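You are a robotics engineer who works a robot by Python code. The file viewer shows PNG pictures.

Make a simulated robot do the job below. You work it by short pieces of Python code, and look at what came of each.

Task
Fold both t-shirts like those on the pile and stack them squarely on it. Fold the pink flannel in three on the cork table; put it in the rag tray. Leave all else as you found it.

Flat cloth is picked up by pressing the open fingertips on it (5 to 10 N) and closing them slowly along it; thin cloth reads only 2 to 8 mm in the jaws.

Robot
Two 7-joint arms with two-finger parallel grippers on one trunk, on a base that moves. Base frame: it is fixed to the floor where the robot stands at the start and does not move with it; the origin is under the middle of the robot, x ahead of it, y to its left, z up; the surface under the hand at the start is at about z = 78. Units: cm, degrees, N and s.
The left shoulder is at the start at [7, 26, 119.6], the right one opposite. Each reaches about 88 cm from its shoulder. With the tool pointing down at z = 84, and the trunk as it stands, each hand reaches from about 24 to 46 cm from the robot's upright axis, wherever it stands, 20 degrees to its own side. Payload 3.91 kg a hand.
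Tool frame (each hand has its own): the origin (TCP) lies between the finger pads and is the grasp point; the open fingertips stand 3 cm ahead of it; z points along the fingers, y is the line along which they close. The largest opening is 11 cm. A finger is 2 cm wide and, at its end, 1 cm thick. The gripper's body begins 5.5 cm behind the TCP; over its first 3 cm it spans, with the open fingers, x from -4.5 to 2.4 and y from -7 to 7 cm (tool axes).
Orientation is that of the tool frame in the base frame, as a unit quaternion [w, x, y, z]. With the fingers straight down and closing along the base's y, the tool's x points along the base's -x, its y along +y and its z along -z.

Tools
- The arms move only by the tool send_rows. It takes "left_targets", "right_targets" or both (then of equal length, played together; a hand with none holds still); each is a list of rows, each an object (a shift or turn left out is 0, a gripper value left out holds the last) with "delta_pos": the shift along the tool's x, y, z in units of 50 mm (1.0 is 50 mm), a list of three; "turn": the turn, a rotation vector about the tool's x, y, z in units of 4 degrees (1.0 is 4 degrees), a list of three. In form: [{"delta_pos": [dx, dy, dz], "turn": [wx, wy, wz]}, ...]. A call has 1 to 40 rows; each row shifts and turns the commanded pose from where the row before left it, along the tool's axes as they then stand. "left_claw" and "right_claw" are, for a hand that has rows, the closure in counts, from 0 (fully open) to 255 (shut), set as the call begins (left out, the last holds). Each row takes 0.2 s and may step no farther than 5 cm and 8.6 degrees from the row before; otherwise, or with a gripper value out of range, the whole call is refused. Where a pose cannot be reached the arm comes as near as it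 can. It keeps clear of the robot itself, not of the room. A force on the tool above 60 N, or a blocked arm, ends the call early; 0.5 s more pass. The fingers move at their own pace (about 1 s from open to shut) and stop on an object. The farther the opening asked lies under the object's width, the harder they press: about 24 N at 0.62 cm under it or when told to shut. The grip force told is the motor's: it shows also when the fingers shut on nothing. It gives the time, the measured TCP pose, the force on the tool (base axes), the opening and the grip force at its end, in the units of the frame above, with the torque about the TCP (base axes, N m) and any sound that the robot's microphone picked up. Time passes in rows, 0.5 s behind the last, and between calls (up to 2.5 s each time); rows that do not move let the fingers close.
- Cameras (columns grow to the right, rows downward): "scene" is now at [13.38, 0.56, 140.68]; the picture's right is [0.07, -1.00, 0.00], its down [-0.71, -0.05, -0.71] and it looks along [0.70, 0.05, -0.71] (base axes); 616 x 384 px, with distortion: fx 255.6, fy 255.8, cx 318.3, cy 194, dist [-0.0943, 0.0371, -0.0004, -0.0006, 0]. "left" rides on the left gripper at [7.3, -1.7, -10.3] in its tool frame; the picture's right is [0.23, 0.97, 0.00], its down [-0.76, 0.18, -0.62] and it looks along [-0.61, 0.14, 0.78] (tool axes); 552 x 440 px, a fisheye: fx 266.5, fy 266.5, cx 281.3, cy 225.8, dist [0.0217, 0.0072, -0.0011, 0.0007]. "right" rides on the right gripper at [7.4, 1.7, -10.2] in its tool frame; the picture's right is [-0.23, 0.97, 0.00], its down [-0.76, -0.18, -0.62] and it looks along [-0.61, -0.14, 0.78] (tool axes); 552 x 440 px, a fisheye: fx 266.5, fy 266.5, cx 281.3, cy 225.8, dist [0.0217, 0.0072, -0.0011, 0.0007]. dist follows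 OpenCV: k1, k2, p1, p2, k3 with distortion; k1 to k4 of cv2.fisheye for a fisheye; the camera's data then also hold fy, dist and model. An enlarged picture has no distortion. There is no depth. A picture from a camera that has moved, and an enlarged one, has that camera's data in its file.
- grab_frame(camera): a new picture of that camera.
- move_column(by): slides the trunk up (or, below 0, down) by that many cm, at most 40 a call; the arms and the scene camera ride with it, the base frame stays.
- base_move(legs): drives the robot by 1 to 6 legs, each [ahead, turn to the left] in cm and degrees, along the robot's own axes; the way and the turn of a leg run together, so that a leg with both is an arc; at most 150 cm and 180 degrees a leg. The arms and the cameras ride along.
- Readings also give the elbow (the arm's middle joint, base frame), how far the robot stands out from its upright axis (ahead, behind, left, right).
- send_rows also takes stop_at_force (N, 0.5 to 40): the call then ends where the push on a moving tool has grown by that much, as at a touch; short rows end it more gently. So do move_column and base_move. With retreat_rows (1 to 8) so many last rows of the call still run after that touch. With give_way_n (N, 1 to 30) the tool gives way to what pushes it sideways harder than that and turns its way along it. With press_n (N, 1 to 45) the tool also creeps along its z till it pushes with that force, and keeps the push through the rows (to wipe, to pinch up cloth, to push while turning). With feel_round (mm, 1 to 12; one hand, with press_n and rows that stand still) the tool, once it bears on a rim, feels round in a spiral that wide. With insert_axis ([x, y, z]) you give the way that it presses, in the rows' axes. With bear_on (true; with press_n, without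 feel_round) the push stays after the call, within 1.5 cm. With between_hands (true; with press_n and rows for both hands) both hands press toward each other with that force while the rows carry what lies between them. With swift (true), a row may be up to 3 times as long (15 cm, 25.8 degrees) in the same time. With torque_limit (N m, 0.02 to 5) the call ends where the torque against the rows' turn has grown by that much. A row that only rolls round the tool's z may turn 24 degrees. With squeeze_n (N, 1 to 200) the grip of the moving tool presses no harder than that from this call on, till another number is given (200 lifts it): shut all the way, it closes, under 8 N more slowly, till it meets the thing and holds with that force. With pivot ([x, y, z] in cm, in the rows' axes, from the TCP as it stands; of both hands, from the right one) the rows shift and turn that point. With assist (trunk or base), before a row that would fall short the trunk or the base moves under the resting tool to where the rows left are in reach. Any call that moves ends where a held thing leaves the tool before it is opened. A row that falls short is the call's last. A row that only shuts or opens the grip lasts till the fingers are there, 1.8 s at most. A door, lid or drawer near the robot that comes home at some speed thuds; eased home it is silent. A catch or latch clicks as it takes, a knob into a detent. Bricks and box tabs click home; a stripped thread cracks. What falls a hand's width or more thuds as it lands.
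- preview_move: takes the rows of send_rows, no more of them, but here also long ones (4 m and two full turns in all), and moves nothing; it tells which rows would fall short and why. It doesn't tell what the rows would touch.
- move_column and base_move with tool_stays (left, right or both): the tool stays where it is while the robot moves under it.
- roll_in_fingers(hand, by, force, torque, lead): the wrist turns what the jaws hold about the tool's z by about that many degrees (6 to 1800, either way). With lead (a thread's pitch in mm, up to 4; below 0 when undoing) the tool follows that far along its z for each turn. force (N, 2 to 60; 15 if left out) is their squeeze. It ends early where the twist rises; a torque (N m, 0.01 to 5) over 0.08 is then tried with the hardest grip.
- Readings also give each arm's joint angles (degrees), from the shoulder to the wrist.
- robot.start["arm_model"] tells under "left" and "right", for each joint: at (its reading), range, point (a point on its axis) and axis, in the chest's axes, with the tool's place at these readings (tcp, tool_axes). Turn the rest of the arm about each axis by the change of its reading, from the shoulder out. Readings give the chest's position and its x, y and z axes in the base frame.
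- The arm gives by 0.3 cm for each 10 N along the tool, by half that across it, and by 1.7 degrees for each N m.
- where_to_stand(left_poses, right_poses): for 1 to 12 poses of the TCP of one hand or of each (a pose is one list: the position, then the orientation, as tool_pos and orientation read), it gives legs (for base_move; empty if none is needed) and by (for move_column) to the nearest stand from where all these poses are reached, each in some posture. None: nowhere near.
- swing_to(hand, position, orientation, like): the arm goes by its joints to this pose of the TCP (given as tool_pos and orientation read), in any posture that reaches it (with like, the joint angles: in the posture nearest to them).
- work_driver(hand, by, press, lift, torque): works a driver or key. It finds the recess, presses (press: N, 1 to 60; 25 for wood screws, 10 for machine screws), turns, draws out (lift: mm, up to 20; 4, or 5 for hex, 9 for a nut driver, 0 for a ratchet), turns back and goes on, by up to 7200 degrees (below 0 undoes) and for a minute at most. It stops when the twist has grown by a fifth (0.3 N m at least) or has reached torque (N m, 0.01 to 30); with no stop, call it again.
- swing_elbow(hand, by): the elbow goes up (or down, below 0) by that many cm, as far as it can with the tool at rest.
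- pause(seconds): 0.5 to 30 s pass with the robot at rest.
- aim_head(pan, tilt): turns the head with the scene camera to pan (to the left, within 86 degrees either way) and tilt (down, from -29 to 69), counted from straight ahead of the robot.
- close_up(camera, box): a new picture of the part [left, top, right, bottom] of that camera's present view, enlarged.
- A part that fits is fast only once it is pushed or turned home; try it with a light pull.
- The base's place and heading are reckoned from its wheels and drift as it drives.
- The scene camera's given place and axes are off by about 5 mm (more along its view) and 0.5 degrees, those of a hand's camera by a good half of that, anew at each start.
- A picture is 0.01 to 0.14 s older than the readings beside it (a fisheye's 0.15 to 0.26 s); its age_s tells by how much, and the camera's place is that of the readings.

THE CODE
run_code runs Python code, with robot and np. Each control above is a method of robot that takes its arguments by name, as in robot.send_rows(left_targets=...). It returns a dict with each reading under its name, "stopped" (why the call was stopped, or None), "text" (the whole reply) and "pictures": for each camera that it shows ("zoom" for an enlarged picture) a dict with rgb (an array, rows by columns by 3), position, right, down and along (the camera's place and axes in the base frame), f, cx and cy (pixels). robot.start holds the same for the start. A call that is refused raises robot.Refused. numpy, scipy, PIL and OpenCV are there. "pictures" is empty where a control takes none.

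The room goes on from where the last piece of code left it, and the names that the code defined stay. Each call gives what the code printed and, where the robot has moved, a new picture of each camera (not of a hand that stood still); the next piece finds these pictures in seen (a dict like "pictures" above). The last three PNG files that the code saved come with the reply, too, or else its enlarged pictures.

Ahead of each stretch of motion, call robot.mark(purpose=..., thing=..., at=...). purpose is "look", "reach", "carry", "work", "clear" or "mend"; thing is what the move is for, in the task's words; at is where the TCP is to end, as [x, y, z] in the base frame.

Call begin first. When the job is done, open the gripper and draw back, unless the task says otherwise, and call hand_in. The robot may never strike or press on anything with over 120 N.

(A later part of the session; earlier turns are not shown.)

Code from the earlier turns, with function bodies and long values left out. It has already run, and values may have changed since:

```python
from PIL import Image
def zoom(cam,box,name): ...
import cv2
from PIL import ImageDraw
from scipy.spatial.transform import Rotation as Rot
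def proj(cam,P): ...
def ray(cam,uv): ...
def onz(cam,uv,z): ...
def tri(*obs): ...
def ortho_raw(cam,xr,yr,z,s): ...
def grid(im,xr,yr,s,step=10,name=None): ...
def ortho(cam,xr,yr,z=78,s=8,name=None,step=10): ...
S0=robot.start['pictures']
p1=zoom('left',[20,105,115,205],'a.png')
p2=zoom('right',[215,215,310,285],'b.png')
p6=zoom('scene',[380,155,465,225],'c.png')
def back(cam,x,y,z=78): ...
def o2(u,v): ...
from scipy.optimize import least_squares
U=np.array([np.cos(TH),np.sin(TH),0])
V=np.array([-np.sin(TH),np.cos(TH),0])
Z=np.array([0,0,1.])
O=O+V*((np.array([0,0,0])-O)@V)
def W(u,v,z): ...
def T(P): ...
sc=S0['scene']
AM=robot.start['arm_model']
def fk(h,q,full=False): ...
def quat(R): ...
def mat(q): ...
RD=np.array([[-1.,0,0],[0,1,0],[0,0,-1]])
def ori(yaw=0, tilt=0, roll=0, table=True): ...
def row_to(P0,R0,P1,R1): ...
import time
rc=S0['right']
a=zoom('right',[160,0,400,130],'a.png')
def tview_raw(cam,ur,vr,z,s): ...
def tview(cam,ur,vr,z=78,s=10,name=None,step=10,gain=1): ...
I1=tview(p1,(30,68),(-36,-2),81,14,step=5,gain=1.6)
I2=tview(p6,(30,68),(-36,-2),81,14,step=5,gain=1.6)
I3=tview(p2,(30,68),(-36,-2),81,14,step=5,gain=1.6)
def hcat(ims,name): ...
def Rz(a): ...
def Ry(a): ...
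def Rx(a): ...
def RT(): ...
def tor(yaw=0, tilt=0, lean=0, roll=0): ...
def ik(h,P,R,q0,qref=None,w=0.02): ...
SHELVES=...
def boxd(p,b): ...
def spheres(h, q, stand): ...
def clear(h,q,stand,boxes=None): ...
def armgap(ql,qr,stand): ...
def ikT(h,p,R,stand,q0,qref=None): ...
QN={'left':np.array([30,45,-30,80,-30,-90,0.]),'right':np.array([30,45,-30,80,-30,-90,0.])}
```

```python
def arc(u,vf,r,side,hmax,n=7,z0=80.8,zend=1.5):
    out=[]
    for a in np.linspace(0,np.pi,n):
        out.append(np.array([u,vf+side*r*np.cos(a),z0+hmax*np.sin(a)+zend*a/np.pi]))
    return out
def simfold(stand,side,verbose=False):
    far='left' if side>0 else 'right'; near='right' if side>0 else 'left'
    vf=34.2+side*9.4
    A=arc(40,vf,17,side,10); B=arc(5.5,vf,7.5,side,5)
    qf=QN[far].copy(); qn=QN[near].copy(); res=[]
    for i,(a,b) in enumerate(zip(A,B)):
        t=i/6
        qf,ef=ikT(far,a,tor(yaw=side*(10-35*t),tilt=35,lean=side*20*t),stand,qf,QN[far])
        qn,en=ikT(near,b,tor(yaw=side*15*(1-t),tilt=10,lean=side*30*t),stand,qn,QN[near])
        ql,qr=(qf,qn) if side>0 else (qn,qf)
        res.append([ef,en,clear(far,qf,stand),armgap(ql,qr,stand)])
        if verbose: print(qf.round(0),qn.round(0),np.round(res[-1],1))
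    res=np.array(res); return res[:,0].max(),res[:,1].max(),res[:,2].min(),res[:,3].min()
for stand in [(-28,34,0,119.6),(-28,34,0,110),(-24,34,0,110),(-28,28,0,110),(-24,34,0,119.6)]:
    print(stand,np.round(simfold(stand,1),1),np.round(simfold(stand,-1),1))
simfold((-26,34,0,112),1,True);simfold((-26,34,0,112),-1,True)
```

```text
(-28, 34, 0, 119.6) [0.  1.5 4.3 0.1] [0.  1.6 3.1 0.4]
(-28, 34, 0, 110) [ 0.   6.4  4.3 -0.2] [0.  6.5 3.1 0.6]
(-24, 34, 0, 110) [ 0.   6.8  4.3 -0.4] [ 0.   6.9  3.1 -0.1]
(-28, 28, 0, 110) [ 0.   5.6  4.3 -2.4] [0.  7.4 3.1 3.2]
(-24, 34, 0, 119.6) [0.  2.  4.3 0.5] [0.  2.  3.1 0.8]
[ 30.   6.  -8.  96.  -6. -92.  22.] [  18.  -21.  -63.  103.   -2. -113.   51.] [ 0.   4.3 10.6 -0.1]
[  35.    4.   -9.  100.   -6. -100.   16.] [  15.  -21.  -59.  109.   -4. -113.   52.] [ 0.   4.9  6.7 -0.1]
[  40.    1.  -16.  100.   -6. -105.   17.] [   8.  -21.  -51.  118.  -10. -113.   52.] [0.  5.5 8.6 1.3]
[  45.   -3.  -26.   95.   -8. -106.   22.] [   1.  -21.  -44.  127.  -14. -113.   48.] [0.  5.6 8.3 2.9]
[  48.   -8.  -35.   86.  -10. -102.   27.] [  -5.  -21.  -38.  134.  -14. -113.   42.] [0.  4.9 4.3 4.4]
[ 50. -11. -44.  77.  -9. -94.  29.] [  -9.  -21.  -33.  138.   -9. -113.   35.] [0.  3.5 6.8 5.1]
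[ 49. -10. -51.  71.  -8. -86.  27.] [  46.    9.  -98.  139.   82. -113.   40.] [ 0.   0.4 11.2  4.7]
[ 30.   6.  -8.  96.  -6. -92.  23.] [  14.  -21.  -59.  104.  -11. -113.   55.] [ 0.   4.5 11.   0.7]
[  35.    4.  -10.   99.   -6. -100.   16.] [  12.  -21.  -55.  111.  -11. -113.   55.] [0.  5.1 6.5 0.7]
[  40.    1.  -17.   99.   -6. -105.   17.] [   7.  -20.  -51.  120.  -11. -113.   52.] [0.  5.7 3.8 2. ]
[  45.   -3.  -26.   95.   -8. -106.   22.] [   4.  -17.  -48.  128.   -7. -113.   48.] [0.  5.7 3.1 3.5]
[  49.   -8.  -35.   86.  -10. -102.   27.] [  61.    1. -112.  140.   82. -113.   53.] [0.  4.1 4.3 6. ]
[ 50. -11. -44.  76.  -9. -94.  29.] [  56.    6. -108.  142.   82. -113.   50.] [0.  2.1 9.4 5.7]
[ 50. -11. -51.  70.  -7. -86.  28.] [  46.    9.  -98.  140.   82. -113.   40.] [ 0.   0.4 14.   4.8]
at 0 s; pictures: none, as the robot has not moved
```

```python
def simfold(stand,side,tn=15,yn=15,verbose=False,qrn=(45,30,-65,90,20,-90,40),qrf=(30,35,-25,80,-20,-90,10)):
    far='left' if side>0 else 'right'; near='right' if side>0 else 'left'
    vf=34.2+side*9.4
    A=arc(40,vf,17,side,10); B=arc(5.5,vf,7.5,side,5)
    qf=np.array(qrf,float); qn=np.array(qrn,float); res=[]
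    for i,(a,b) in enumerate(zip(A,B)):
        t=i/6
        qf,ef=ikT(far,a,tor(yaw=side*(10-30*t),tilt=35,lean=side*20*t),stand,qf,qrf)
        qn,en=ikT(near,b,tor(yaw=side*yn*(1-t),tilt=tn,lean=side*(10+25*t)),stand,qn,qrn)
        ql,qr=(qf,qn) if side>0 else (qn,qf)
        res.append([ef,en,clear(far,qf,stand),armgap(ql,qr,stand),qn[1],qn[5],qf[3]])
        if verbose: print(qf.round(0),qn.round(0),np.round(res[-1],1))
    res=np.array(res); return res[:,0].max(),res[:,1].max(),res[:,2].min(),res[:,3].min(),res[:,4].min(),res[:,5].min(),res[:,6].min()
for stand in [(-30,34,0,119.6),(-30,34,0,126),(-34,34,0,119.6),(-26,34,0,126),(-26,34,0,132)]:
    print(stand,np.round(simfold(stand,1),1),np.round(simfold(stand,-1),1))
simfold((-30,34,0,124),1,verbose=True);simfold((-30,34,0,124),-1,verbose=True)
```

```text
(-30, 34, 0, 119.6) [   0.     0.     4.1    1.4  -16.3 -110.1   46.6] [   0.     0.     3.     1.6  -15.7 -110.3   45.4]
(-30, 34, 0, 126) [  0.    0.1   4.1   3.1 -21.  -98.   28.9] [  0.    0.    3.    3.2 -21.  -98.3  26.7]
(-34, 34, 0, 119.6) [   0.2    0.     4.1    1.3  -18.7 -108.9   23. ] [   0.5    0.     3.     1.5  -18.2 -109.2   23.4]
(-26, 34, 0, 126) [  0.    0.    4.1   3.1 -21.  -98.5  48.8] [  0.    0.    3.    3.3 -21.  -98.6  47.6]
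(-26, 34, 0, 132) [  0.    0.    4.1   5.1 -21.  -87.1  28.8] [  0.    0.    3.    5.3 -21.  -87.2  26.4]
[ 31.   9. -15.  73.  -6. -69.  30.] [ 15. -15. -64.  92.  18. -95.  34.] [  0.    0.   10.6   2.4 -15.4 -95.4  72.8]
[ 33.   8. -16.  80.  -8. -77.  26.] [ 15. -15. -62.  98.  22. -98.  32.] [  0.    0.    6.7   2.7 -14.6 -98.2  79.6]
[ 37.   5. -23.  82.  -7. -84.  26.] [  13.  -12.  -61.  107.   27. -101.   29.] [   0.     0.     8.9    3.4  -11.6 -100.9   81.9]
[ 43.   1. -34.  78.  -5. -86.  29.] [  11.   -8.  -58.  114.   34. -102.   24.] [   0.     0.     7.9    4.1   -7.9 -101.9   77.7]
[ 48.  -5. -45.  67.  -2. -82.  31.] [   6.   -6.  -53.  120.   40. -100.   14.] [   0.     0.     4.1    4.4   -5.5 -100.4   66.9]
[ 50. -13. -52.  52.   2. -73.  29.] [ -3.  -9. -43. 122.  46. -97.  -2.] [  0.    0.    6.7   4.2  -9.1 -96.8  51.6]
[ 51. -18. -56.  36.   5. -61.  26.] [-11. -21. -29. 120.  52. -92. -26.] [  0.    0.   11.1   4.2 -21.  -92.1  36.2]
[ 31.   9. -16.  73.  -6. -69.  30.] [ 15. -15. -64.  93.  19. -96.  34.] [  0.    0.   11.    2.6 -14.9 -95.7  72.8]
[ 33.   8. -16.  79.  -8. -77.  27.] [ 15. -14. -62.  99.  23. -98.  32.] [  0.    0.    6.5   2.9 -14.  -98.5  79.5]
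[ 38.   5. -24.  82.  -7. -84.  27.] [  13.  -11.  -61.  107.   28. -101.   29.] [   0.     0.     3.7    3.6  -11.1 -101.1   81.6]
[ 43.   1. -35.  77.  -5. -86.  30.] [  11.   -7.  -58.  115.   34. -102.   23.] [   0.     0.     3.     4.3   -7.4 -102.1   77.3]
[ 48.  -6. -45.  66.  -2. -82.  31.] [   6.   -5.  -53.  120.   41. -101.   13.] [   0.     0.     4.5    4.5   -5.1 -100.7   66.2]
[ 51. -13. -52.  51.   2. -72.  30.] [ -2.  -9. -43. 122.  47. -97.  -3.] [  0.    0.    9.9   4.3  -8.5 -97.2  50.5]
[ 51. -19. -56.  34.   5. -60.  26.] [-11. -21. -28. 120.  51. -93. -26.] [  0.    0.   14.4   4.4 -21.  -92.6  34.4]
at 0 s; pictures: none, as the robot has not moved
```

```python
def torso(h,q):
    P,R,pts,axs=fk(h,q,True); d=[]
    for a,b,r,t0 in [(pts[1],pts[3],5.5,0.3),(pts[3],pts[4],5,0),(pts[4],pts[5],4.5,0),(pts[5],P,5,0)]:
        for t in np.linspace(t0,1,6): d.append(boxd(a+(b-a)*t,((-15,13),(-17,17),(-45,10)))-r)
    return min(d)
rng=np.random.default_rng(0)
def family(h,p,R,stand,n=40):
    lo,hi=np.array(AM[h]['range']).T; out=[]
    for i in range(n):
        q0=lo+(hi-lo)*rng.random(7); q,e=ikT(h,p,R,stand,q0)
        if e<0.05:
            el=fk(h,q,True)[2][3]; out.append(np.r_[q,el,torso(h,q),clear(h,q,stand),min((q-lo).min(),(hi-q).min())])
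    out=np.array(out); return out[np.argsort(out[:,9])] if len(out) else out
stand=(-28,34,0,119.6)
for h,p,R in [('right',(5.5,51,81),tor(15,10)),('right',(5.5,36,82),tor(0,10,30)),('left',(40,60,81),tor(10,35)),('left',(40,27,82),tor(-20,35,20))]:
    print(h,p); print(family(h,p,R,stand,24).round(0))
```

```text
right (5.5, 51, 81)
[[  18.  -21.  -60.   93.   -5. -113.   52.   19.  -10.  -32.   -5.   30.    2.]
 [  22.  -19.  -68.   93.   13. -113.   42.   21.  -11.  -32.   -3.   30.    2.]]
right (5.5, 36, 82)
[[  76.   12. -111.  127.  -48.  -44. -170.   43.  -31.  -10.    6.   15.    2.]
 [  99.   -7. -145.  127.   -8.  -42. -164.   44.  -20.    3.    3.   16.    2.]]
left (40, 60, 81)
[[  29.    4.  -12.   84.   14.  -78.    7.   28.   28.  -32.    4.   11.   27.]
 [  29.    6.  -12.   84.    7.  -79.   14.   28.   29.  -32.    4.   11.   29.]
 [  30.   10.  -13.   84.  -15.  -78.   37.   28.   32.  -31.    5.   11.   33.]
 [  30.   10.  -13.   84.  -15.  -78.   37.   28.   32.  -31.    5.   11.   33.]
 [  31.   11.  -14.   84.  -21.  -78.   43.   29.   33.  -30.    5.   11.   34.]
 [  32.   -8.   -2.   80.   50.  -71.  -38.   29.   20.  -30.    2.   11.   15.]
 [  37.  -20.   16.   78.   58.  -60.  -63.   31.   14.  -27.    0.   11.    3.]
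 [  40.   21.  -28.   79.  -51.  -70.   84.   32.   38.  -26.    7.    9.   33.]
 [  54.   29.  -57.   78.  -58.  -55.  114.   36.   42.  -19.    9.    5.   26.]
 [  56.   29.  -59.   78.  -58.  -54.  116.   36.   42.  -18.    9.    5.   26.]
 [  74.   31.  -93.   79.  -52.  -40.  137.   40.   43.  -10.    9.    4.   32.]
 [  77.   30. -101.   80.  -50.  -37.  141.   40.   42.   -8.    9.    3.   31.]
 [  88.   25. -123.   81.  -42.  -29.  154.   42.   40.   -3.    8.    4.   18.]
 [  91.   23. -131.   82.  -38.  -26.  159.   43.   38.   -1.    8.    4.   13.]]
left (40, 27, 82)
[[  45.  -18.  -51.   51.   28.  -70.   -1.   33.   12.  -24.   -0.   11.    5.]
 [  44.  -21.  -47.   49.   36.  -67.  -11.   32.   10.  -23.   -1.   11.    2.]
 [  44.  -21.  -47.   49.   36.  -67.  -11.   32.   10.  -23.   -1.   11.    2.]
 [  44.  -21.  -47.   49.   36.  -67.  -11.   32.   10.  -23.   -1.   11.    2.]
 [  50.  -12.  -58.   55.   -2.  -74.   33.   36.   16.  -22.    1.   11.   11.]
 [  50.  -12.  -58.   55.   -3.  -74.   34.   36.   16.  -22.    1.   11.   11.]
 [  52.  -11.  -60.   54.  -13.  -73.   45.   37.   16.  -21.    1.   11.   12.]
 [  56.  -11.  -63.   52.  -26.  -71.   60.   38.   16.  -19.    1.   10.   12.]
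 [  81.  -21. -120.   41.  -54.  -24.  130.   41.   10.   -7.    0.    7.    2.]]
at 0 s; pictures: none, as the robot has not moved
```

```python
def simfold(stand,side,tn=10,verbose=False,qrn=(30,25,-45,100,0,-90,30),qrf=(40,20,-30,70,0,-80,10),yf=(20,0),yn=(0,-10)):
    far='right' if side>0 else 'left'; near='left' if side>0 else 'right'
    vf=34.2+side*9.4
    A=arc(40,vf,17,side,10); B=arc(5.5,vf,7.5,side,5)
    qf=np.array(qrf,float); qn=np.array(qrn,float); res=[]
    for i,(a,b) in enumerate(zip(A,B)):
        t=i/6
        qf,ef=ikT(far,a,tor(yaw=side*(yf[0]+(yf[1]-yf[0])*t),tilt=30,lean=side*30*t),stand,qf,qrf)
        qn,en=ikT(near,b,tor(yaw=side*(yn[0]+(yn[1]-yn[0])*t),tilt=tn,lean=side*(25*t)),stand,qn,qrn)
        ql,qr=(qf,qn) if side<0 else (qn,qf)
        res.append([ef,en,clear(far,qf,stand),armgap(ql,qr,stand),torso(near,qn),torso(far,qf),qn[5],qf[3]])
        if verbose: print(qf.round(0),qn.round(0),np.round(res[-1],1))
    res=np.array(res); return np.r_[res[:,:2].max(0),res[:,2:].min(0)]
for u in (-24,-28):
  for z in (119.6,125):
    for hd in (10,18,26):
        print(u,z,hd,np.round(simfold((u,34,hd,z),1),1),np.round(simfold((u,34,-hd,z),-1),1))
```

```text
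-24 119.6 10 [   1.9    8.9    1.8    0.8    3.2   -1.2 -113.    36.2] [   1.7    9.     0.7    0.5    3.1   -1.2 -113.    35. ]
-24 119.6 18 [   0.     8.2    1.8   -3.4    0.4   -1.4 -113.    49. ] [   0.     8.3    0.7   -3.5    0.2   -1.4 -113.    50.4]
-24 119.6 26 [   0.     7.5    1.8   -5.6   -0.4   -1.2 -113.    63.6] [   0.     7.5    0.7   -6.    -0.6   -1.2 -113.    64.7]
-24 125 10 [   3.4    6.1    1.8    0.3    2.3   -1.8 -113.    26.6] [   3.2    6.1    0.7   -0.1    2.    -1.8 -113.    26. ]
-24 125 18 [   0.     5.3    1.8   -3.6    1.6   -1.8 -113.    36.7] [   0.     5.3    0.7   -4.     1.5   -1.7 -113.    38.8]
-24 125 26 [   0.     4.6    1.8   -4.8   -0.1   -1.4 -113.    54.8] [   0.     4.6    0.7   -5.1   -0.3   -1.4 -113.    56.1]
-28 119.6 10 [   4.5    8.2    1.8    0.6    1.7   -0.8 -113.    28.1] [   4.     8.2    0.7    0.2    1.6   -0.7 -113.    27.9]
-28 119.6 18 [   0.     7.4    1.8   -4.1    0.7   -0.3 -113.    33.1] [   0.     7.4    0.7   -4.5    0.6   -0.4 -113.    35.4]
-28 119.6 26 [   0.     6.5    1.8   -7.7   -0.7   -0.2 -113.    53.5] [   0.     6.5    0.7   -7.9   -0.8   -0.1 -113.    54.8]
-28 125 10 [   4.8    5.3    1.8    0.3    2.8   -0.6 -113.    19.8] [   5.6    5.3    0.7   -0.3    2.6   -0.6 -113.    20. ]
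-28 125 18 [   0.6    4.5    1.8   -5.4    0.8   -0.7 -113.    14.1] [   0.3    4.5    0.7   -6.     0.7   -0.7 -113.    13.8]
-28 125 26 [   0.     3.5    1.8   -8.1   -1.1   -0.3 -113.    42.8] [   0.     3.5    0.7   -7.8   -1.3   -0.3 -113.    44.5]
at 0 s; pictures: none, as the robot has not moved
```

```python
L6=19.0; L5=7.75; LF=23.2; EO=3.1; LU=37.83
def RY(a): c,s=np.cos(a),np.sin(a); o=np.zeros_like(a); l=o+1; return np.stack([np.stack([c,o,s],-1),np.stack([o,l,o],-1),np.stack([-s,o,c],-1)],-2)
def RX(a): c,s=np.cos(a),np.sin(a); o=np.zeros_like(a); l=o+1; return np.stack([np.stack([l,o,o],-1),np.stack([o,c,-s],-1),np.stack([o,s,c],-1)],-2)
def RZ(a): c,s=np.cos(a),np.sin(a); o=np.zeros_like(a); l=o+1; return np.stack([np.stack([c,-s,o],-1),np.stack([s,c,o],-1),np.stack([o,o,l],-1)],-2)
MIR=np.diag([1.,-1,1]); LO,HI=np.array(AM['left']['range']).T
def allik(h,P,R,step=4):
    P=np.array(P,float)
    if h=='right': P=MIR@P; R=MIR@R@MIR
    Sh=np.array([6.98,26.01,0]); G=R@RD.T  # rotation of the last link from zero
    W6=P+G@[0,0,L6]
    q7=np.radians(np.arange(-172,173,step)); q6=np.radians(np.linspace(-115,115,93))
    def ev(a7,a6):
        G5=G@RZ(-a7)@RY(a6); W5=W6+G5@np.array([0,0,L5])
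        s=np.einsum('...ji,...j->...i',G5,Sh-W5)
        rho=np.hypot(s[...,1],s[...,2])
        return G5,s,np.hypot(s[...,0]-EO,rho-LF)-np.hypot(LU,EO),np.hypot(s[...,0]-EO,-rho-LF)-np.hypot(LU,EO)
    A7,A6=np.meshgrid(q7,q6,indexing='ij'); _,_,F1,F2=ev(A7,A6); out=[]
    for sg,F in ((1,F1),(-1,F2)):
        i,j=np.where(F[:,:-1]*F[:,1:]<0)
        if len(i)==0: continue
        a7=q7[i]; a6=q6[j]+(q6[1]-q6[0])*F[i,j]/(F[i,j]-F[i,j+1])
        G5,s,_,_=ev(a7,a6); a5=np.arctan2(sg*s[:,1],sg*s[:,2]); rho=sg*np.hypot(s[:,1],s[:,2])
        a4=np.arctan2(s[:,0]-EO,rho-LF)-np.arctan2(-EO,LU)
        G3=G5@RX(-a5)@RY(a4)
        e=Rot.from_matrix(G3).as_euler('YXZ')
        for alt in (0,1):
            a1,a2,a3=-e[:,0],e[:,1],e[:,2]
            if alt: a1,a2,a3=a1+np.pi,np.pi-a2,a3+np.pi
            q=np.degrees(np.stack([a1,a2,a3,a4,a5,a6,a7],1)); q=(q+180)%360-180
            out.append(q[((q>=LO)&(q<=HI)).all(1)])
    return np.concatenate(out) if out else np.zeros((0,7))
for h in ('left','right'):
    P,R=fk(h,AM[h]['at']); Q=allik(h,P,R); print(len(Q),max(np.linalg.norm(fk(h,q)[0]-P) for q in Q))
def fam(h,p,R,stand,step=8,show=True):
    M=Rz(stand[2]).T; Q=allik(h,M@(np.array(p,float)-[stand[0],stand[1],stand[3]]),M@R,step)
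    out=np.array([np.r_[q,fk(h,q,True)[2][3],torso(h,q),clear(h,q,stand),min((q-LO).min(),(HI-q).min())] for q in Q])
    if show: print(h,p); print(out[np.argsort(out[:,9])].round(0) if len(out) else None)
    return out
for roll in (0,180):
    fam('left',(5.5,51,81),tor(0,0,0,roll),(-28,34,18,119.6),16)
    fam('left',(5.5,36,81),tor(0,0,20,roll),(-28,34,18,119.6),16)
```

```text
3 0.022346465669248135
1 0.019431969123467858
left (5.5, 51, 81)
[[ 105.  -10. -141.  117.  -35.   -7. -172.   43.   18.    7.    3.   20.    0.]]
left (5.5, 36, 81)
None
left (5.5, 51, 81)
[[  96.   -1. -127.  116.  -54.  -10.    4.   45.   23.    2.    4.   20.   20.]]
left (5.5, 36, 81)
None
at 0 s; pictures: none, as the robot has not moved
```

```python
def fkv(h,Q):
    a=np.radians(Q); Sh=np.array([6.98,26.01,0])
    G3=RY(-a[:,0])@RX(a[:,1])@RZ(a[:,2]); E=Sh+G3@np.array([EO,0,-LU])
    G4=G3@RY(-a[:,3]); W5=E+G4@np.array([-EO,0,-LF]); G5=G4@RX(a[:,4]); W6=W5+G5@np.array([0,0,-L5])
    G=G5@RY(-a[:,5])@RZ(a[:,6]); P=W6+G@np.array([0,0,-L6])
    pts=np.stack([np.broadcast_to(Sh,E.shape),E,W5,W6,P],1)
    return pts*([1,-1,1] if h=='right' else 1)
SEG=[(0,1,5.5,t) for t in (.35,.55,.8,1)]+[(1,2,5,t) for t in (.25,.5,.75,1)]+[(2,3,4.5,t) for t in (.5,1)]+[(3,4,4.5,t) for t in (.2,.4)]
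def score(h,p,R,stand,down=True,step=6):
    M=Rz(stand[2]); Q=allik(h,M.T@(np.array(p,float)-[stand[0],stand[1],stand[3]]),M.T@R,step)
    if down: Q=Q[Q[:,5]<-20]
    if len(Q)==0: return -20,None
    pts=fkv(h,Q); C=np.stack([pts[:,a]+(pts[:,b]-pts[:,a])*t for a,b,r,t in SEG],1); rr=np.array([s[2] for s in SEG])
    tor_=(boxd(C,((-15,13),(-17,17),(-45,10)))-rr).min(1)
    Ct=C@M.T+[stand[0],stand[1],stand[3]]
    sh=np.min([(boxd(Ct,b)-rr).min(1) for b in SHELVES],0)
    mg=np.minimum(Q-LO,HI-Q); mg[:,3]=np.minimum(Q[:,3]-20,144-Q[:,3]); m=np.minimum(np.minimum(mg.min(1),3*(tor_+1)),4*sh)
    i=m.argmax(); return m[i],Q[i]
for z in (119.6,126,132):
  for u in (-24,-30):
    for hd in (0,12,24):
      st=(u,34,hd,z)
      n=[max(score('left',p,tor(0,t,l),st)[0] for t in (0,15,30)) for p,l in (((5.5,51,81),0),((5.5,44,86),10),((5.5,36.5,82),20))]
      f=[max(score('right',p,tor(y,t,l),st)[0] for t in (30,40)) for p,l,y in (((40,59.5,80.5),0,30),((40,44,90),10,20),((40,28,82),20,10))]
      n2=[max(score('right',p,tor(0,t,l),st)[0] for t in (0,15,30)) for p,l in (((5.5,51,81),0),((5.5,44,86),10),((5.5,36.5,82),20))]
      f2=[max(score('left',p,tor(y,t,l),st)[0] for t in (30,40)) for p,l,y in (((40,59.5,80.5),0,10),((40,44,90),10,0),((40,28,82),20,-10))]
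      print(st,'Lnear/Rfar',np.round(n+f),'Rnear/Lfar',np.round(n2+f2))
```

```text
(-24, 34, 0, 119.6) Lnear/Rfar [  0. -20. -20. -20.  12.  30.] Rnear/Lfar [ -1. -20.  18.  32.  19.  10.]
(-24, 34, 12, 119.6) Lnear/Rfar [  5. -20. -20.  10.  13.  34.] Rnear/Lfar [-20. -20.   9.  27.  15. -20.]
(-24, 34, 24, 119.6) Lnear/Rfar [-20. -20. -20.  21.  14.  33.] Rnear/Lfar [-20. -20.   1.  18.   6. -20.]
(-30, 34, 0, 119.6) Lnear/Rfar [  8. -20. -20. -20.  13.  28.] Rnear/Lfar [ 0.  5. 18. 32. 20.  8.]
(-30, 34, 12, 119.6) Lnear/Rfar [-20. -20. -20.   2.  16.  34.] Rnear/Lfar [  0.   7.   4.  23.  14. -20.]
(-30, 34, 24, 119.6) Lnear/Rfar [ 17. -20. -20.  20.  17.  35.] Rnear/Lfar [-20. -20.   7.  11. -20. -20.]
(-24, 34, 0, 126) Lnear/Rfar [ 10. -20. -20. -20.  13.  28.] Rnear/Lfar [ 0. 10. 15. 33. 20.  9.]
(-24, 34, 12, 126) Lnear/Rfar [ 15.   1. -20.   6.  16.  35.] Rnear/Lfar [  5.  12.  12.  25.  16. -20.]
(-24, 34, 24, 126) Lnear/Rfar [20.  4.  0. 18. 19. 39.] Rnear/Lfar [  2.  16.   9.  15.   6. -20.]
(-30, 34, 0, 126) Lnear/Rfar [ 14.   8. -20. -20.  13.  25.] Rnear/Lfar [ 1. 10. 22. 31. 23.  4.]
(-30, 34, 12, 126) Lnear/Rfar [ 22.   4.   1. -20.  17.  34.] Rnear/Lfar [  7.  12.  20.  21.  13. -20.]
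(-30, 34, 24, 126) Lnear/Rfar [20.  9.  5. 16. 21. 39.] Rnear/Lfar [  5.  12.  13. -20. -20. -20.]
(-24, 34, 0, 132) Lnear/Rfar [ 17.  10. -20. -20.  13.  26.] Rnear/Lfar [-2. 10. 18. 32. 23.  5.]
(-24, 34, 12, 132) Lnear/Rfar [ 20.   8.   4. -20.  18.  34.] Rnear/Lfar [  5.  14.  20.  22.  15. -20.]
(-24, 34, 24, 132) Lnear/Rfar [26. 14.  2. 15. 22. 39.] Rnear/Lfar [ 11.  19.  13.  10.   4. -20.]
(-30, 34, 0, 132) Lnear/Rfar [ 26.   9.   5. -20.  11.  20.] Rnear/Lfar [  0.  11.  22.  28.  21. -20.]
(-30, 34, 12, 132) Lnear/Rfar [ 30.  14.  10. -20.  18.  32.] Rnear/Lfar [  7.  17.  25.  13.  10. -20.]
(-30, 34, 24, 132) Lnear/Rfar [ 23.  15.   4. -20.  22.  38.] Rnear/Lfar [ 13.  23.  24. -20. -20. -20.]
at 0 s; pictures: none, as the robot has not moved
```

```python
for z in (122,128,134):
  for u in (-24,-28):
    for hd in (-8,0,8):
      st=(u,34,hd,z)
      n2=[score('right',p,tor(y,t,0),st,step=2)[0] for p,y,t in (((5.5,51,81),45,20),((5.5,44,86),60,30),((5.5,36.5,82),70,40))]
      f2=[score('left',p,tor(y,t,l),st,step=2)[0] for p,y,t,l in (((40,59.5,80.5),15,30,0),((40,44,90),0,38,0),((40,28,82),-10,38,10))]
      print(st,'Rnear/Lfar',np.round(n2+f2))
```

```text
(-24, 34, -8, 122) Rnear/Lfar [-7.  9. 21. 24. 21. 18.]
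(-24, 34, 0, 122) Rnear/Lfar [-0.  9. 15. 25. 16. 12.]
(-24, 34, 8, 122) Rnear/Lfar [ 5. 12. 10. 24. 21.  5.]
(-28, 34, -8, 122) Rnear/Lfar [-11.  12.  24.  28.  19.  17.]
(-28, 34, 0, 122) Rnear/Lfar [ 3. 14. 20. 27. 24. 11.]
(-28, 34, 8, 122) Rnear/Lfar [ 6. 13. 14. 23. 20.  1.]
(-24, 34, -8, 128) Rnear/Lfar [-2. 10. 24. 31. 24. 17.]
(-24, 34, 0, 128) Rnear/Lfar [ 2. 13. 25. 28. 24. 10.]
(-24, 34, 8, 128) Rnear/Lfar [ 6. 14. 20. 23. 21.  2.]
(-28, 34, -8, 128) Rnear/Lfar [-0. 12. 24. 30. 27. 15.]
(-28, 34, 0, 128) Rnear/Lfar [ 4. 15. 28. 27. 25.  7.]
(-28, 34, 8, 128) Rnear/Lfar [  8.  18.  24.  22.  19. -20.]
(-24, 34, -8, 134) Rnear/Lfar [-0. 11. 23. 31. 28. 14.]
(-24, 34, 0, 134) Rnear/Lfar [ 3. 15. 26. 27. 25.  6.]
(-24, 34, 8, 134) Rnear/Lfar [  7.  18.  22.  22.  19. -20.]
(-28, 34, -8, 134) Rnear/Lfar [-0. 12. 23. 29. 28. 11.]
(-28, 34, 0, 134) Rnear/Lfar [  3.  16.  27.  25.  24. -20.]
(-28, 34, 8, 134) Rnear/Lfar [  8.  20.  31.  17.  17. -20.]
at 0 s; pictures: none, as the robot has not moved
```

```python
def rel(p,R,stand):
    M=Rz(stand[2]).T; return M@(np.array(p,float)-[stand[0],stand[1],stand[3]])+[0,0,119.6],M@R
st0=robot.start
def pv(h,p,R,stand):
    P,Rr=rel(p,R,stand)
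    r=robot.preview_move(**{h+'_targets':[row_to(np.array(st0[h+'_tool_pos']),mat(st0[h+'_orientation']),P,Rr)]})
    w=robot.where_to_stand(**{h+'_poses':[[float(a) for a in P]+quat(Rr)]})
    print(h,p,P,'|',r['text'].replace('\n',' ; '),'|',w['text'].replace('\n',' '))
for stand in [(-26,34,0,126)]:
    pv('right',(5.5,51,81),tor(45,20),stand); pv('right',(5.5,51,81),tor(30,10),stand);pv('right',(5.5,44,86),tor(60,30),stand); pv('right',(5.5,36.5,82),tor(70,40),stand)
    pv('left',(40,59.5,80.5),tor(15,30),stand); pv('left',(39,28,82),tor(-10,38,10),stand)
```

```text
right (5.5, 51, 81) [31.5 17.  74.6] | right hand would fall short: row 1 (row 1: joint 2, 7 at its end (1 is at the shoulder); short by 11.7 cm and 10.0 degrees; another posture of the arm reaches the last pose; with assist the robot looks for a place from which the rows are in reach) | legs: [] by: 0.0
right (5.5, 51, 81) [31.5 17.  74.6] | right hand would fall short: row 1 (row 1: joint 2, 7 at its end (1 is at the shoulder); short by 8.8 cm and 4.0 degrees; the last pose is in reach with the trunk moved by -55.0 cm; with assist the robot looks for a place from which the rows are in reach) | legs: [[0.0, -90.0], [-7.5, 0.0], [0.0, 90.0]] by: 0.0
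right (5.5, 44, 86) [31.5 10.  79.6] | right hand would fall short: row 1 (row 1: joint 7 at its end (1 is at the shoulder); short by 12.2 cm and 15.0 degrees; another posture of the arm reaches the last pose; with assist the robot looks for a place from which the rows are in reach) | legs: [] by: 0.0
right (5.5, 36.5, 82) [31.5  2.5 75.6] | right hand would fall short: row 1 (row 1: joint 4 at its end (1 is at the shoulder); short by 41.5 cm and 59.0 degrees; another posture of the arm reaches the last pose; with assist the robot looks for a place from which the rows are in reach) | legs: [] by: 0.0
left (40, 59.5, 80.5) [66.  25.5 74.1] | every row is in reach | legs: [] by: -10.0
left (39, 28, 82) [65.  -6.  75.6] | every row is in reach | legs: [[0.0, -45.0], [10.61, 0.0], [0.0, 45.0]] by: 0.0
at 0 s; pictures: scene
```

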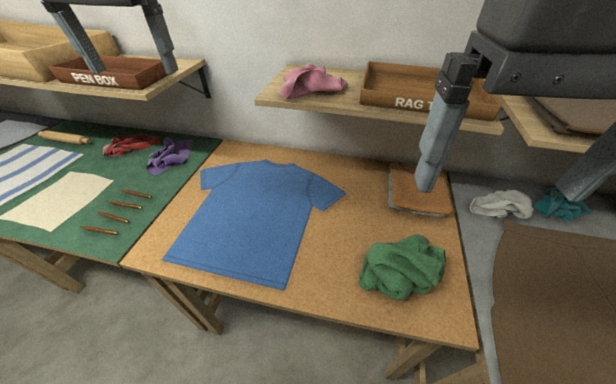

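```python
def show(r,keys=('stopped','clock')):
    print('stopped',r.get('stopped'),'t',r.get('clock'))
    for h in ('left','right'):
        if h+'_tool_pos' in r:
            print(h,'T',T(r[h+'_tool_pos']),'F',r[h+'_contact_force'],'gap',r[h+'_finger_gap'],'gf',r[h+'_gripper_force'],'q',r[h+'_joint angles'])
    print('base',r.get('robot x, y, heading'),'chest',r.get('chest position'),'out',r.get('stands out'))
t0=time.time()
robot.mark(purpose='reach',thing='blue t-shirt',at=[float(a) for a in W(40,59.5,81)])
r=robot.base_move(legs=[[0,67.7],[35,0],[0,-76]]); print(r['text'])
r=robot.move_column(by=6.5)
r=robot.aim_head(pan=0,tilt=52); show(r); ST=r
print(time.time()-t0, r['pictures'].keys())
```

```text
clock: 8.7
left_tool_pos: [66.39, 56.91, 129.96]
left_orientation: [0.0, 0.065, 0.998, 0.001]
left_contact_force: [0.1, -0.3, 0.1]
left_torque: [0.05, 0.0, -0.01]
left_finger_gap: 11.01
left_gripper_force: 0.0
left_joint angles: [153.2, 17.2, -144.5, 79.3, -83.9, 61.2, 124.7]
left_elbow: [42.3, 64.5, 151.2]
right_tool_pos: [38.97, 15.96, 129.41]
right_orientation: [0.0, 0.065, 0.998, 0.001]
right_contact_force: [0.1, 0.1, 0.4]
right_torque: [0.0, 0.01, -0.01]
right_finger_gap: 11.01
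right_gripper_force: 0.1
right_joint angles: [148.3, 23.6, -80.4, 121.7, -83.7, 62.3, -162.9]
right_elbow: [32.4, -8.7, 150.4]
trunk travel left (down, up): [-70.6, 23.4]
robot x, y, heading: [12.19, 32.88, -7.2]
stands out: [56.0, 28.0, 44.0, 45.0]
chest position: [12.1, 32.73, 119.61]
chest axes: [[0.9917, -0.1283, 0.0], [0.1283, 0.9917, -0.0007], [0.0001, 0.0007, 1.0]]
head pan, tilt: [3.8, 45.1]
stopped None t 11.2
left T [ 22.62  66.19 136.45] F [-0.1, -0.2, 0.2] gap 11.01 gf 0.1 q [153.3, 17.1, -144.8, 79.3, -83.6, 61.4, 124.8]
right T [  1.71  21.58 135.88] F [0.0, -0.1, 0.1] gap 11.01 gf 0.0 q [148.3, 23.6, -80.5, 121.6, -83.7, 62.3, -163.0]
base [12.19, 32.88, -7.1] chest [12.12, 32.68, 126.06] out [56.0, 28.0, 44.0, 45.0]
5.525251626968384 dict_keys([])
at 11 s; pictures: scene, right, left
```

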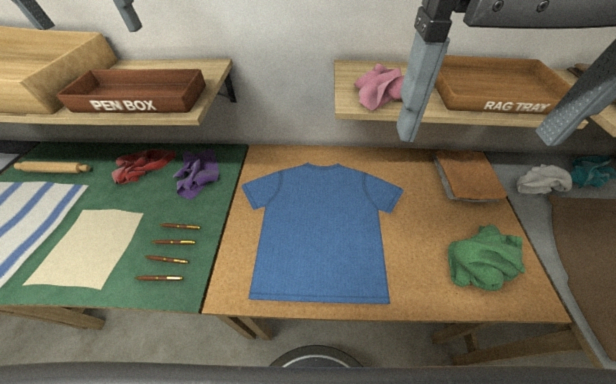

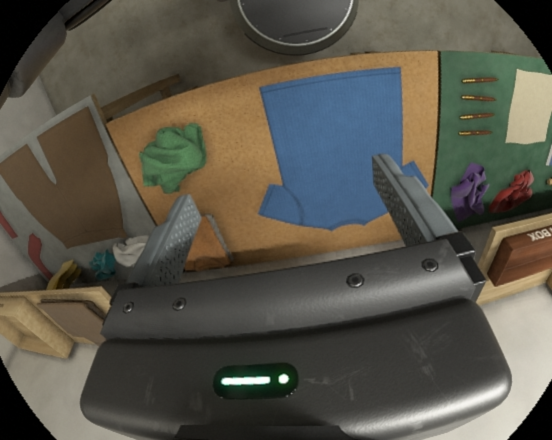

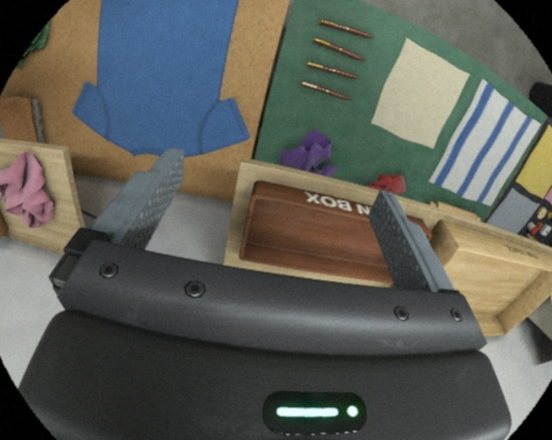

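```python
S1=dict(seen)
zs1=zoom('scene',[190,130,430,325],'a.png')
zr1=zoom('right',[245,40,455,245],'a.png')
zl1=zoom('left',[60,0,300,200],'a.png')
tview(zs1,(-5,68),(-2,70),78,12,'a.png');tview(zr1,(-5,68),(-2,70),78,12,'b.png');tview(zl1,(-5,68),(-2,70),78,12,'c.png');
```

```text
at 11 s; pictures: a.png, b.png, c.png
```

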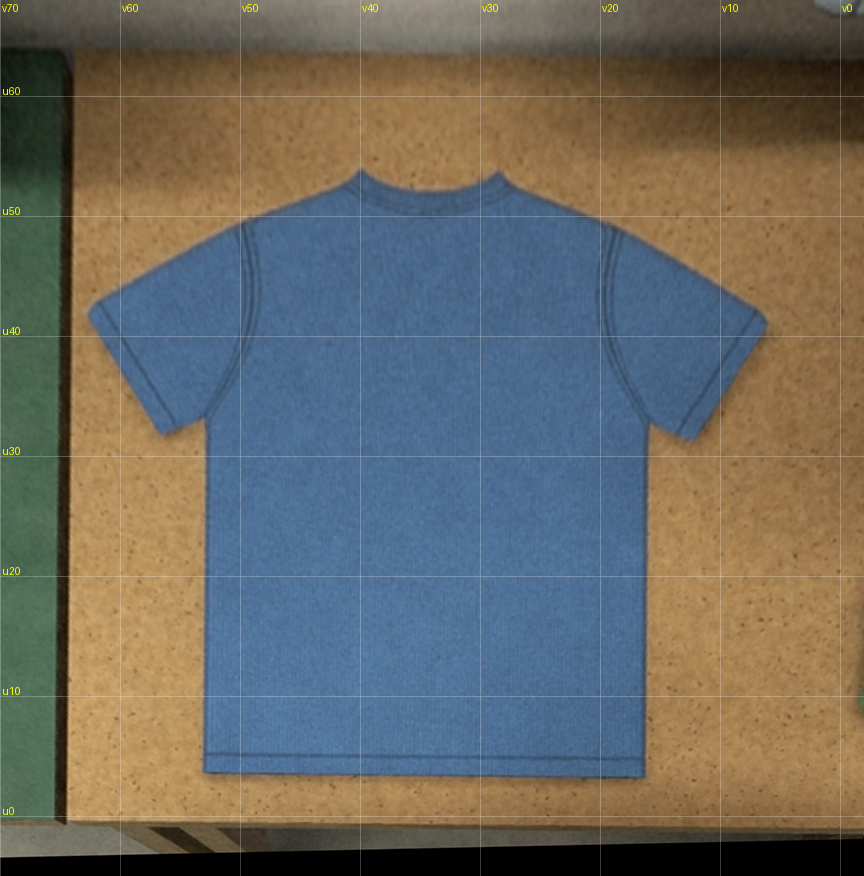

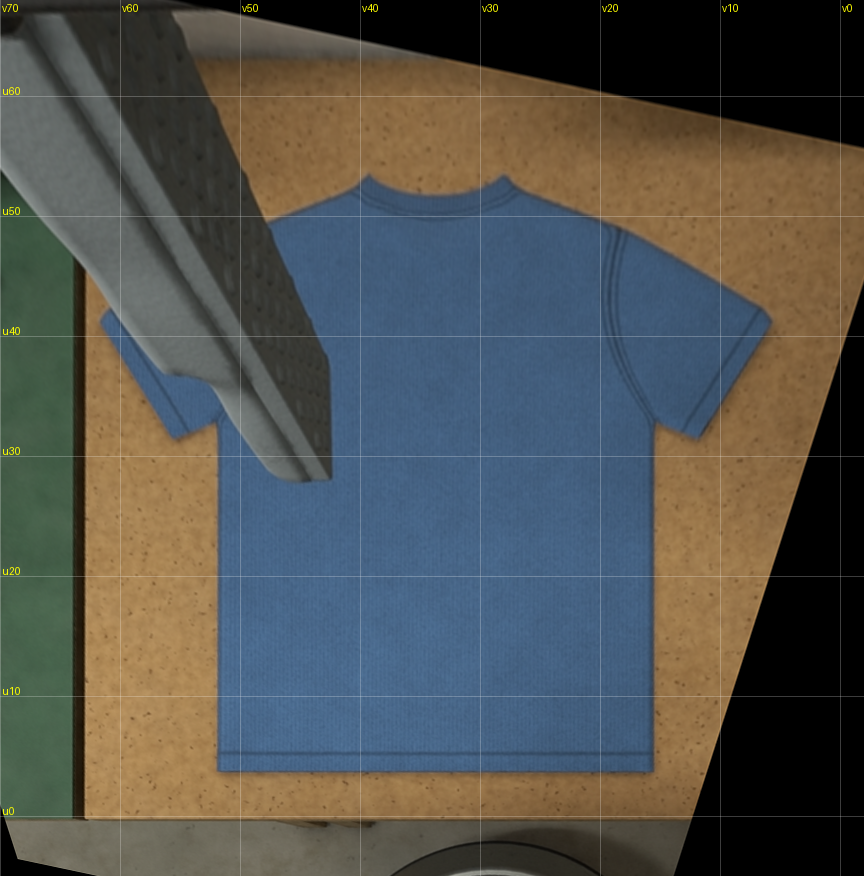

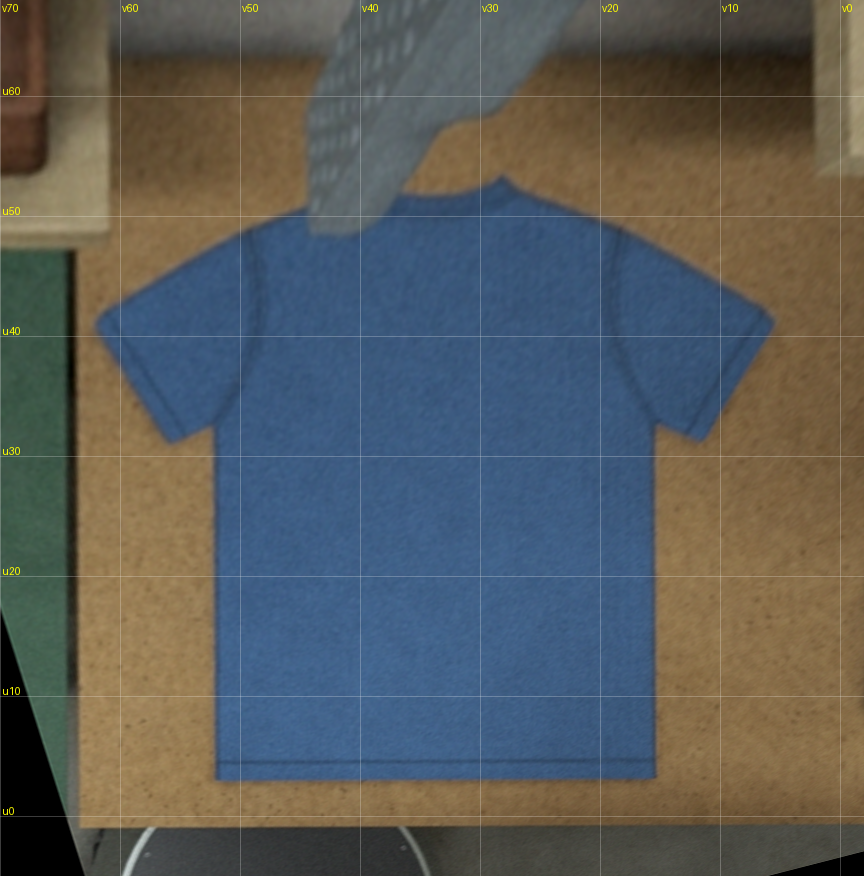

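```python
def corr(cam,x):
    M=np.stack([cam['right'],cam['down'],cam['along']],1); M2=M@Rot.from_rotvec(np.radians(x[3:])).as_matrix()
    c=dict(cam); c['position']=cam['position']+M@x[:3]; c['right'],c['down'],c['along']=M2.T; return c
true=[(3.35,52.0),(3.45,15.5),(41.2,61.9),(31.25,55.65),(41.25,5.6),(31.25,11.7),(53.4,39.3),(53.4,28.1)]
seen_s=[(3.65,53.05),(3.15,16.3),(41.75,62.8),(31.85,56.5),(41.1,6.0),(31.2,12.25),(53.95,40),(53.8,28.5)]
px=proj(zs1,[W(u,v,78) for u,v in seen_s]); PW=np.array([W(u,v,78.1) for u,v in true])
f=lambda x: np.r_[(proj(corr(zs1,x),PW)-px).ravel()/1.0,x/0.5]
sol=least_squares(f,np.zeros(6)); CS=sol.x; print(CS,np.abs(f(CS)[:16]).max())
def stand_of(r):
    c=T(r['chest position']); ax=np.array(r['chest axes'][0]); return (c[0],c[1],np.degrees(np.arctan2(ax@V,ax@U)),c[2])
stand=stand_of(ST); print(stand)
o=fam('right',(5.5,50.3,90),tor(45,20),stand,4)
o=fam('right',(5.5,50.3,81),tor(45,20),stand,4)
o=fam('left',(37,58,90),tor(25,30),stand,16)
```

```text
[ 0.39  0.03  0.39 -0.1   0.14 -0.65] 0.9826016490293341
(np.float64(-27.410685383991215), np.float64(34.12492689515391), np.float64(1.2632018010098445), np.float64(126.06))
right (5.5, 50.3, 90)
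[[  13.  -16.  -58.  106.   -9. -108.   24.   17.  -13.  -34.   -5.   29.    7.]
 [  11.  -18.  -54.  106.  -18. -108.   28.   15.  -12.  -34.   -5.   29.    5.]
 [  15.  -15.  -62.  106.   -0. -108.   20.   18.  -14.  -34.   -4.   29.    7.]
 [   9.  -20.  -50.  106.  -27. -109.   32.   14.  -11.  -34.   -6.   29.    3.]
 [  18.  -14.  -66.  106.    9. -108.   16.   19.  -14.  -34.   -3.   29.    7.]
 [   7.  -22.  -46.  105.  -36. -109.   36.   13.  -10.  -34.   -6.   29.    1.]
 [  20.  -13.  -70.  106.   18. -108.   12.   21.  -15.  -34.   -2.   29.    7.]
 [  23.  -13.  -74.  106.   27. -109.    8.   22.  -15.  -33.   -2.   29.    6.]
 [  26.  -12.  -78.  105.   36. -109.    4.   24.  -15.  -32.   -1.   29.    6.]
 [  29.  -12.  -82.  105.   45. -110.    0.   25.  -15.  -31.   -1.   29.    5.]
 [  33.  -12.  -86.  104.   54. -112.   -4.   27.  -15.  -30.   -1.   29.    3.]
 [  36.  -13.  -91.  103.   64. -113.   -8.   28.  -14.  -29.   -0.   29.    2.]
 [  82.  -22. -106.  101.  -75.  -29.  168.   41.   -9.   -6.    0.   18.    1.]]
right (5.5, 50.3, 81)
[[  13.  -10.  -63.   96.   -3.  -93.   24.   17.  -16.  -35.   -3.   33.   13.]
 [  13.  -11.  -62.   96.   -9.  -93.   28.   16.  -16.  -35.   -3.   33.   12.]
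 [  13.  -10.  -65.   96.    3.  -93.   20.   17.  -17.  -35.   -3.   33.   13.]
 [  12.  -11.  -60.   96.  -15.  -93.   32.   16.  -16.  -35.   -3.   33.   12.]
 [  14.  -10.  -67.   96.    8.  -93.   16.   17.  -17.  -35.   -3.   33.   13.]
 [  12.  -11.  -58.   96.  -20.  -93.   36.   16.  -16.  -35.   -4.   33.   12.]
 [  14.  -10.  -68.   96.   14.  -93.   12.   17.  -17.  -35.   -3.   33.   13.]
 [  12.  -12.  -57.   96.  -26.  -93.   40.   16.  -16.  -35.   -4.   33.   11.]
 [  14.  -10.  -70.   96.   20.  -93.    8.   17.  -16.  -35.   -3.   33.   13.]
 [  12.  -12.  -55.   95.  -31.  -93.   44.   16.  -15.  -35.   -4.   33.   11.]
 [  15.  -10.  -71.   96.   25.  -93.    4.   17.  -16.  -35.   -3.   33.   13.]
 [  12.  -13.  -54.   95.  -37.  -93.   48.   16.  -15.  -35.   -4.   32.   10.]
 [  15.  -11.  -73.   95.   31.  -93.    0.   18.  -16.  -35.   -3.   33.   12.]
 [  12.  -14.  -52.   94.  -42.  -93.   52.   16.  -15.  -35.   -4.   32.    9.]
 [  16.  -11.  -74.   95.   37.  -93.   -4.   18.  -16.  -35.   -3.   33.   12.]
 [  12.  -14.  -51.   93.  -48.  -93.   56.   16.  -14.  -35.   -4.   31.    9.]
 [  16.  -11.  -76.   94.   42.  -93.   -8.   18.  -16.  -35.   -3.   33.   12.]
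 [  12.  -15.  -50.   93.  -53.  -93.   60.   17.  -14.  -35.   -5.   31.    8.]
 [  17.  -12.  -77.   94.   47.  -93.  -12.   18.  -15.  -35.   -3.   33.   11.]
 [  12.  -16.  -49.   92.  -58.  -94.   64.   17.  -14.  -35.   -5.   30.    7.]
 [  17.  -12.  -78.   93.   53.  -93.  -16.   18.  -15.  -34.   -3.   33.   11.]
 [  13.  -16.  -47.   91.  -63.  -94.   68.   17.  -13.  -34.   -4.   30.    7.]
 [  18.  -13.  -79.   92.   58.  -94.  -20.   19.  -15.  -34.   -3.   33.   10.]
 [  13.  -17.  -46.   90.  -68.  -94.   72.   17.  -13.  -34.   -4.   29.    6.]
 [  18.  -14.  -80.   91.   63.  -94.  -24.   19.  -14.  -34.   -3.   33.    9.]
 [  13.  -18.  -45.   89.  -73.  -94.   76.   17.  -12.  -34.   -4.   29.    5.]
 [  19.  -14.  -81.   90.   68.  -94.  -28.   19.  -14.  -34.   -3.   33.    9.]
 [  14.  -19.  -44.   88.  -78.  -94.   80.   17.  -12.  -34.   -5.   28.    4.]
 [  19.  -15.  -82.   89.   73.  -94.  -32.   19.  -13.  -34.   -4.   33.    8.]
 [  20.  -16.  -82.   88.   77.  -94.  -36.   19.  -13.  -33.   -4.   33.    7.]
 [  14.  -20.  -44.   87.  -82.  -95.   84.   18.  -11.  -33.   -5.   28.    2.]
 [  20.  -17.  -83.   87.   82.  -95.  -40.   19.  -12.  -33.   -4.   33.    2.]
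 [  52.  -15.  -91.   87.  -82.  -54.  140.   35.  -13.  -22.    0.   23.    2.]
 [  57.  -16.  -98.   88.  -77.  -48.  144.   37.  -13.  -20.    0.   21.    7.]
 [  62.  -17. -104.   89.  -73.  -44.  148.   38.  -12.  -17.    0.   19.    6.]
 [  67.  -19. -110.   90.  -68.  -39.  152.   39.  -11.  -14.    0.   18.    4.]
 [  72.  -21. -116.   91.  -63.  -36.  156.   39.  -10.  -12.   -0.   18.    2.]]
left (37, 58, 90)
[[  33.    9.  -22.   89.  -10.  -95.   52.   30.   31.  -30.    5.    6.   20.]
 [  33.   10.  -29.   89.   13.  -95.   36.   30.   31.  -30.    5.    6.   20.]
 [  33.    7.  -16.   88.  -32.  -95.   68.   30.   30.  -30.    5.    5.   20.]
 [  35.   10.  -35.   87.   34.  -95.   20.   31.   31.  -29.    5.    6.   20.]
 [  35.    6.  -11.   85.  -53.  -95.   84.   31.   29.  -29.    5.    5.   20.]
 [  37.    9.  -40.   84.   55.  -95.    4.   32.   30.  -28.    5.    6.   20.]
 [  38.    5.   -8.   81.  -72.  -95.  100.   33.   29.  -28.    5.    3.   12.]
 [  40.    8.  -44.   80.   74.  -95.  -12.   33.   29.  -27.    5.    6.   10.]
 [  73.   23.  -84.   79.  -78.  -44.  164.   42.   38.  -10.    8.    2.    6.]
 [  98.   12. -136.   85.  -50.  -18. -172.   44.   32.    3.    6.    5.    0.]]
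at 11 s; pictures: none, as the robot has not moved
```

```python
SHELVES[1]=((32.5,63),(61,150),(110.6,119))
def simswing(h,q0,q1,stand):
    for t in np.linspace(0,1,11):
        q=np.array(q0)*(1-t)+np.array(q1)*t; C,r=spheres(h,q,stand)
        print(round(t,1),C[-1].round(0),'elbow',C[6].round(0),'clear',round(clear(h,q,stand),1),'torso',round(torso(h,q),1))
ql,e=ikT('left',(18,56,96),tor(20,25),stand,[25,15,-25,100,0,-100,40]); print(ql,e)
simswing('left',ST['left_joint angles'],ql,stand)
qr,e=ikT('right',(5.5,44,90),tor(45,20),stand,[15,-5,-65,106,10,-105,15]); print(qr,e)
simswing('right',ST['right_joint angles'],qr,stand)
```

```text
[  14.58   17.1   -28.81  132.32    7.04 -113.     42.19] 2.915295286718413
0.0 [ 23.  66. 139.] elbow [ -2.  70. 158.] clear 20.4 torso 6.3
0.1 [ 28.  61. 128.] elbow [  4.  70. 153.] clear 8.4 torso 6.3
0.2 [ 31.  53. 118.] elbow [ 10.  70. 146.] clear 4.8 torso 6.5
0.3 [ 31.  43. 111.] elbow [ 14.  69. 139.] clear 8.3 torso 6.8
0.4 [ 29.  34. 108.] elbow [ 16.  69. 131.] clear 3.3 torso 7.0
0.5 [ 27.  28. 109.] elbow [ 16.  69. 122.] clear 3.5 torso 7.0
0.6 [ 27.  27. 112.] elbow [ 14.  69. 114.] clear 5.3 torso 6.8
0.7 [ 28.  31. 112.] elbow [ 10.  69. 107.] clear 6.1 torso 6.5
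0.8 [ 28.  39. 109.] elbow [  5.  70. 100.] clear 8.6 torso 6.3
0.9 [ 25.  48. 103.] elbow [-2. 70. 95.] clear 11.0 torso 6.3
1.0 [17. 56. 96.] elbow [-9. 70. 91.] clear 16.5 torso 6.4
[  15.31   -6.63  -62.74  116.98   10.34 -111.28   11.42] 8.425992553723794e-07
0.0 [  2.  22. 138.] elbow [ -1.  -4. 157.] clear 40.7 torso 7.2
0.1 [  6.  28. 133.] elbow [  6.  -2. 152.] clear 33.8 torso 6.8
0.2 [  9.  35. 128.] elbow [ 11.   0. 146.] clear 29.5 torso 6.5
0.3 [ 10.  42. 125.] elbow [ 15.   2. 139.] clear 25.4 torso 6.4
0.4 [ 10.  48. 123.] elbow [ 18.   4. 130.] clear 18.3 torso 6.1
0.5 [ 12.  51. 122.] elbow [ 18.   6. 122.] clear 14.4 torso 5.6
0.6 [ 14.  53. 120.] elbow [ 16.   8. 113.] clear 14.2 torso 4.9
0.7 [ 16.  52. 115.] elbow [ 12.  10. 105.] clear 16.9 torso 3.8
0.8 [ 17.  50. 108.] elbow [ 6. 12. 99.] clear 18.2 torso 2.8
0.9 [13. 47. 99.] elbow [-1. 14. 94.] clear 21.3 torso 1.7
1.0 [ 5. 44. 92.] elbow [-9. 16. 91.] clear 27.9 torso -1.1
at 11 s; pictures: none, as the robot has not moved
```

```python
def swingclear(h,q0,q1,stand): return min(clear(h,np.array(q0)*(1-t)+np.array(q1)*t,stand) for t in np.linspace(0,1,21))
for p in [(18,58,92),(12,60,92),(12,66,92),(22,60,92),(16,64,90)]:
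    for y,t in ((20,30),(20,15)):
        for ref in ([25,15,-25,100,0,-100,40],[25,5,-5,100,-40,-100,70]):
            ql,e=ikT('left',p,tor(y,t),stand,ref); print(p,y,t,ql.round(0),round(e,1),round(swingclear('left',ST['left_joint angles'],ql,stand),1))
```

```text
(18, 58, 92) 20 30 [  12.   19.  -28.  130.    0. -111.   48.] 0.0 2.7
(18, 58, 92) 20 30 [   7.   -2.   -2.  130.  -34. -112.   50.] 0.0 4.4
(18, 58, 92) 20 15 [   9.    6.  -12.  126.    0. -113.   31.] 3.0 2.8
(18, 58, 92) 20 15 [   9.    6.  -12.  126.    0. -113.   31.] 3.0 2.8
(12, 60, 92) 20 30 [   4.   23.  -26.  140.   -1. -113.   50.] 0.0 2.8
(12, 60, 92) 20 30 [  -2.    1.   -2.  140.  -26. -112.   43.] 0.0 4.9
(12, 60, 92) 20 15 [  57.   43. -110.  140.   82. -113.   41.] 2.3 -0.1
(12, 60, 92) 20 15 [   2.  -21.   22.  137.  -38. -113.   25.] 3.2 7.1
(12, 66, 92) 20 30 [  -2.   24.  -15.  140.   11. -108.   31.] 0.0 4.0
(12, 66, 92) 20 30 [  -3.    1.    8.  140.  -14. -108.   23.] 0.0 5.5
(12, 66, 92) 20 15 [  44.   51.  -91.  139.   82. -113.   25.] 2.1 -0.2
(12, 66, 92) 20 15 [   7.  -21.   34.  137.  -35. -113.   11.] 3.0 4.9
(22, 60, 92) 20 30 [  15.   16.  -23.  123.    3. -108.   39.] 0.0 1.9
(22, 60, 92) 20 30 [  12.   -3.    3.  123.  -36. -109.   48.] 0.0 4.5
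(22, 60, 92) 20 15 [  14.    8.  -12.  119.    7. -113.   25.] 2.5 3.0
(22, 60, 92) 20 15 [  13.    1.   -4.  119.   -8. -113.   29.] 2.5 3.3
(16, 64, 90) 20 30 [   3.   21.  -18.  132.    7. -105.   35.] 0.0 2.8
(16, 64, 90) 20 30 [   1.   -2.    9.  132.  -28. -105.   35.] 0.0 4.8
(16, 64, 90) 20 15 [   4.    5.   -1.  127.    0. -113.   20.] 1.9 3.9
(16, 64, 90) 20 15 [   4.    5.   -1.  127.    0. -113.   20.] 1.9 3.9
at 11 s; pictures: none, as the robot has not moved
```

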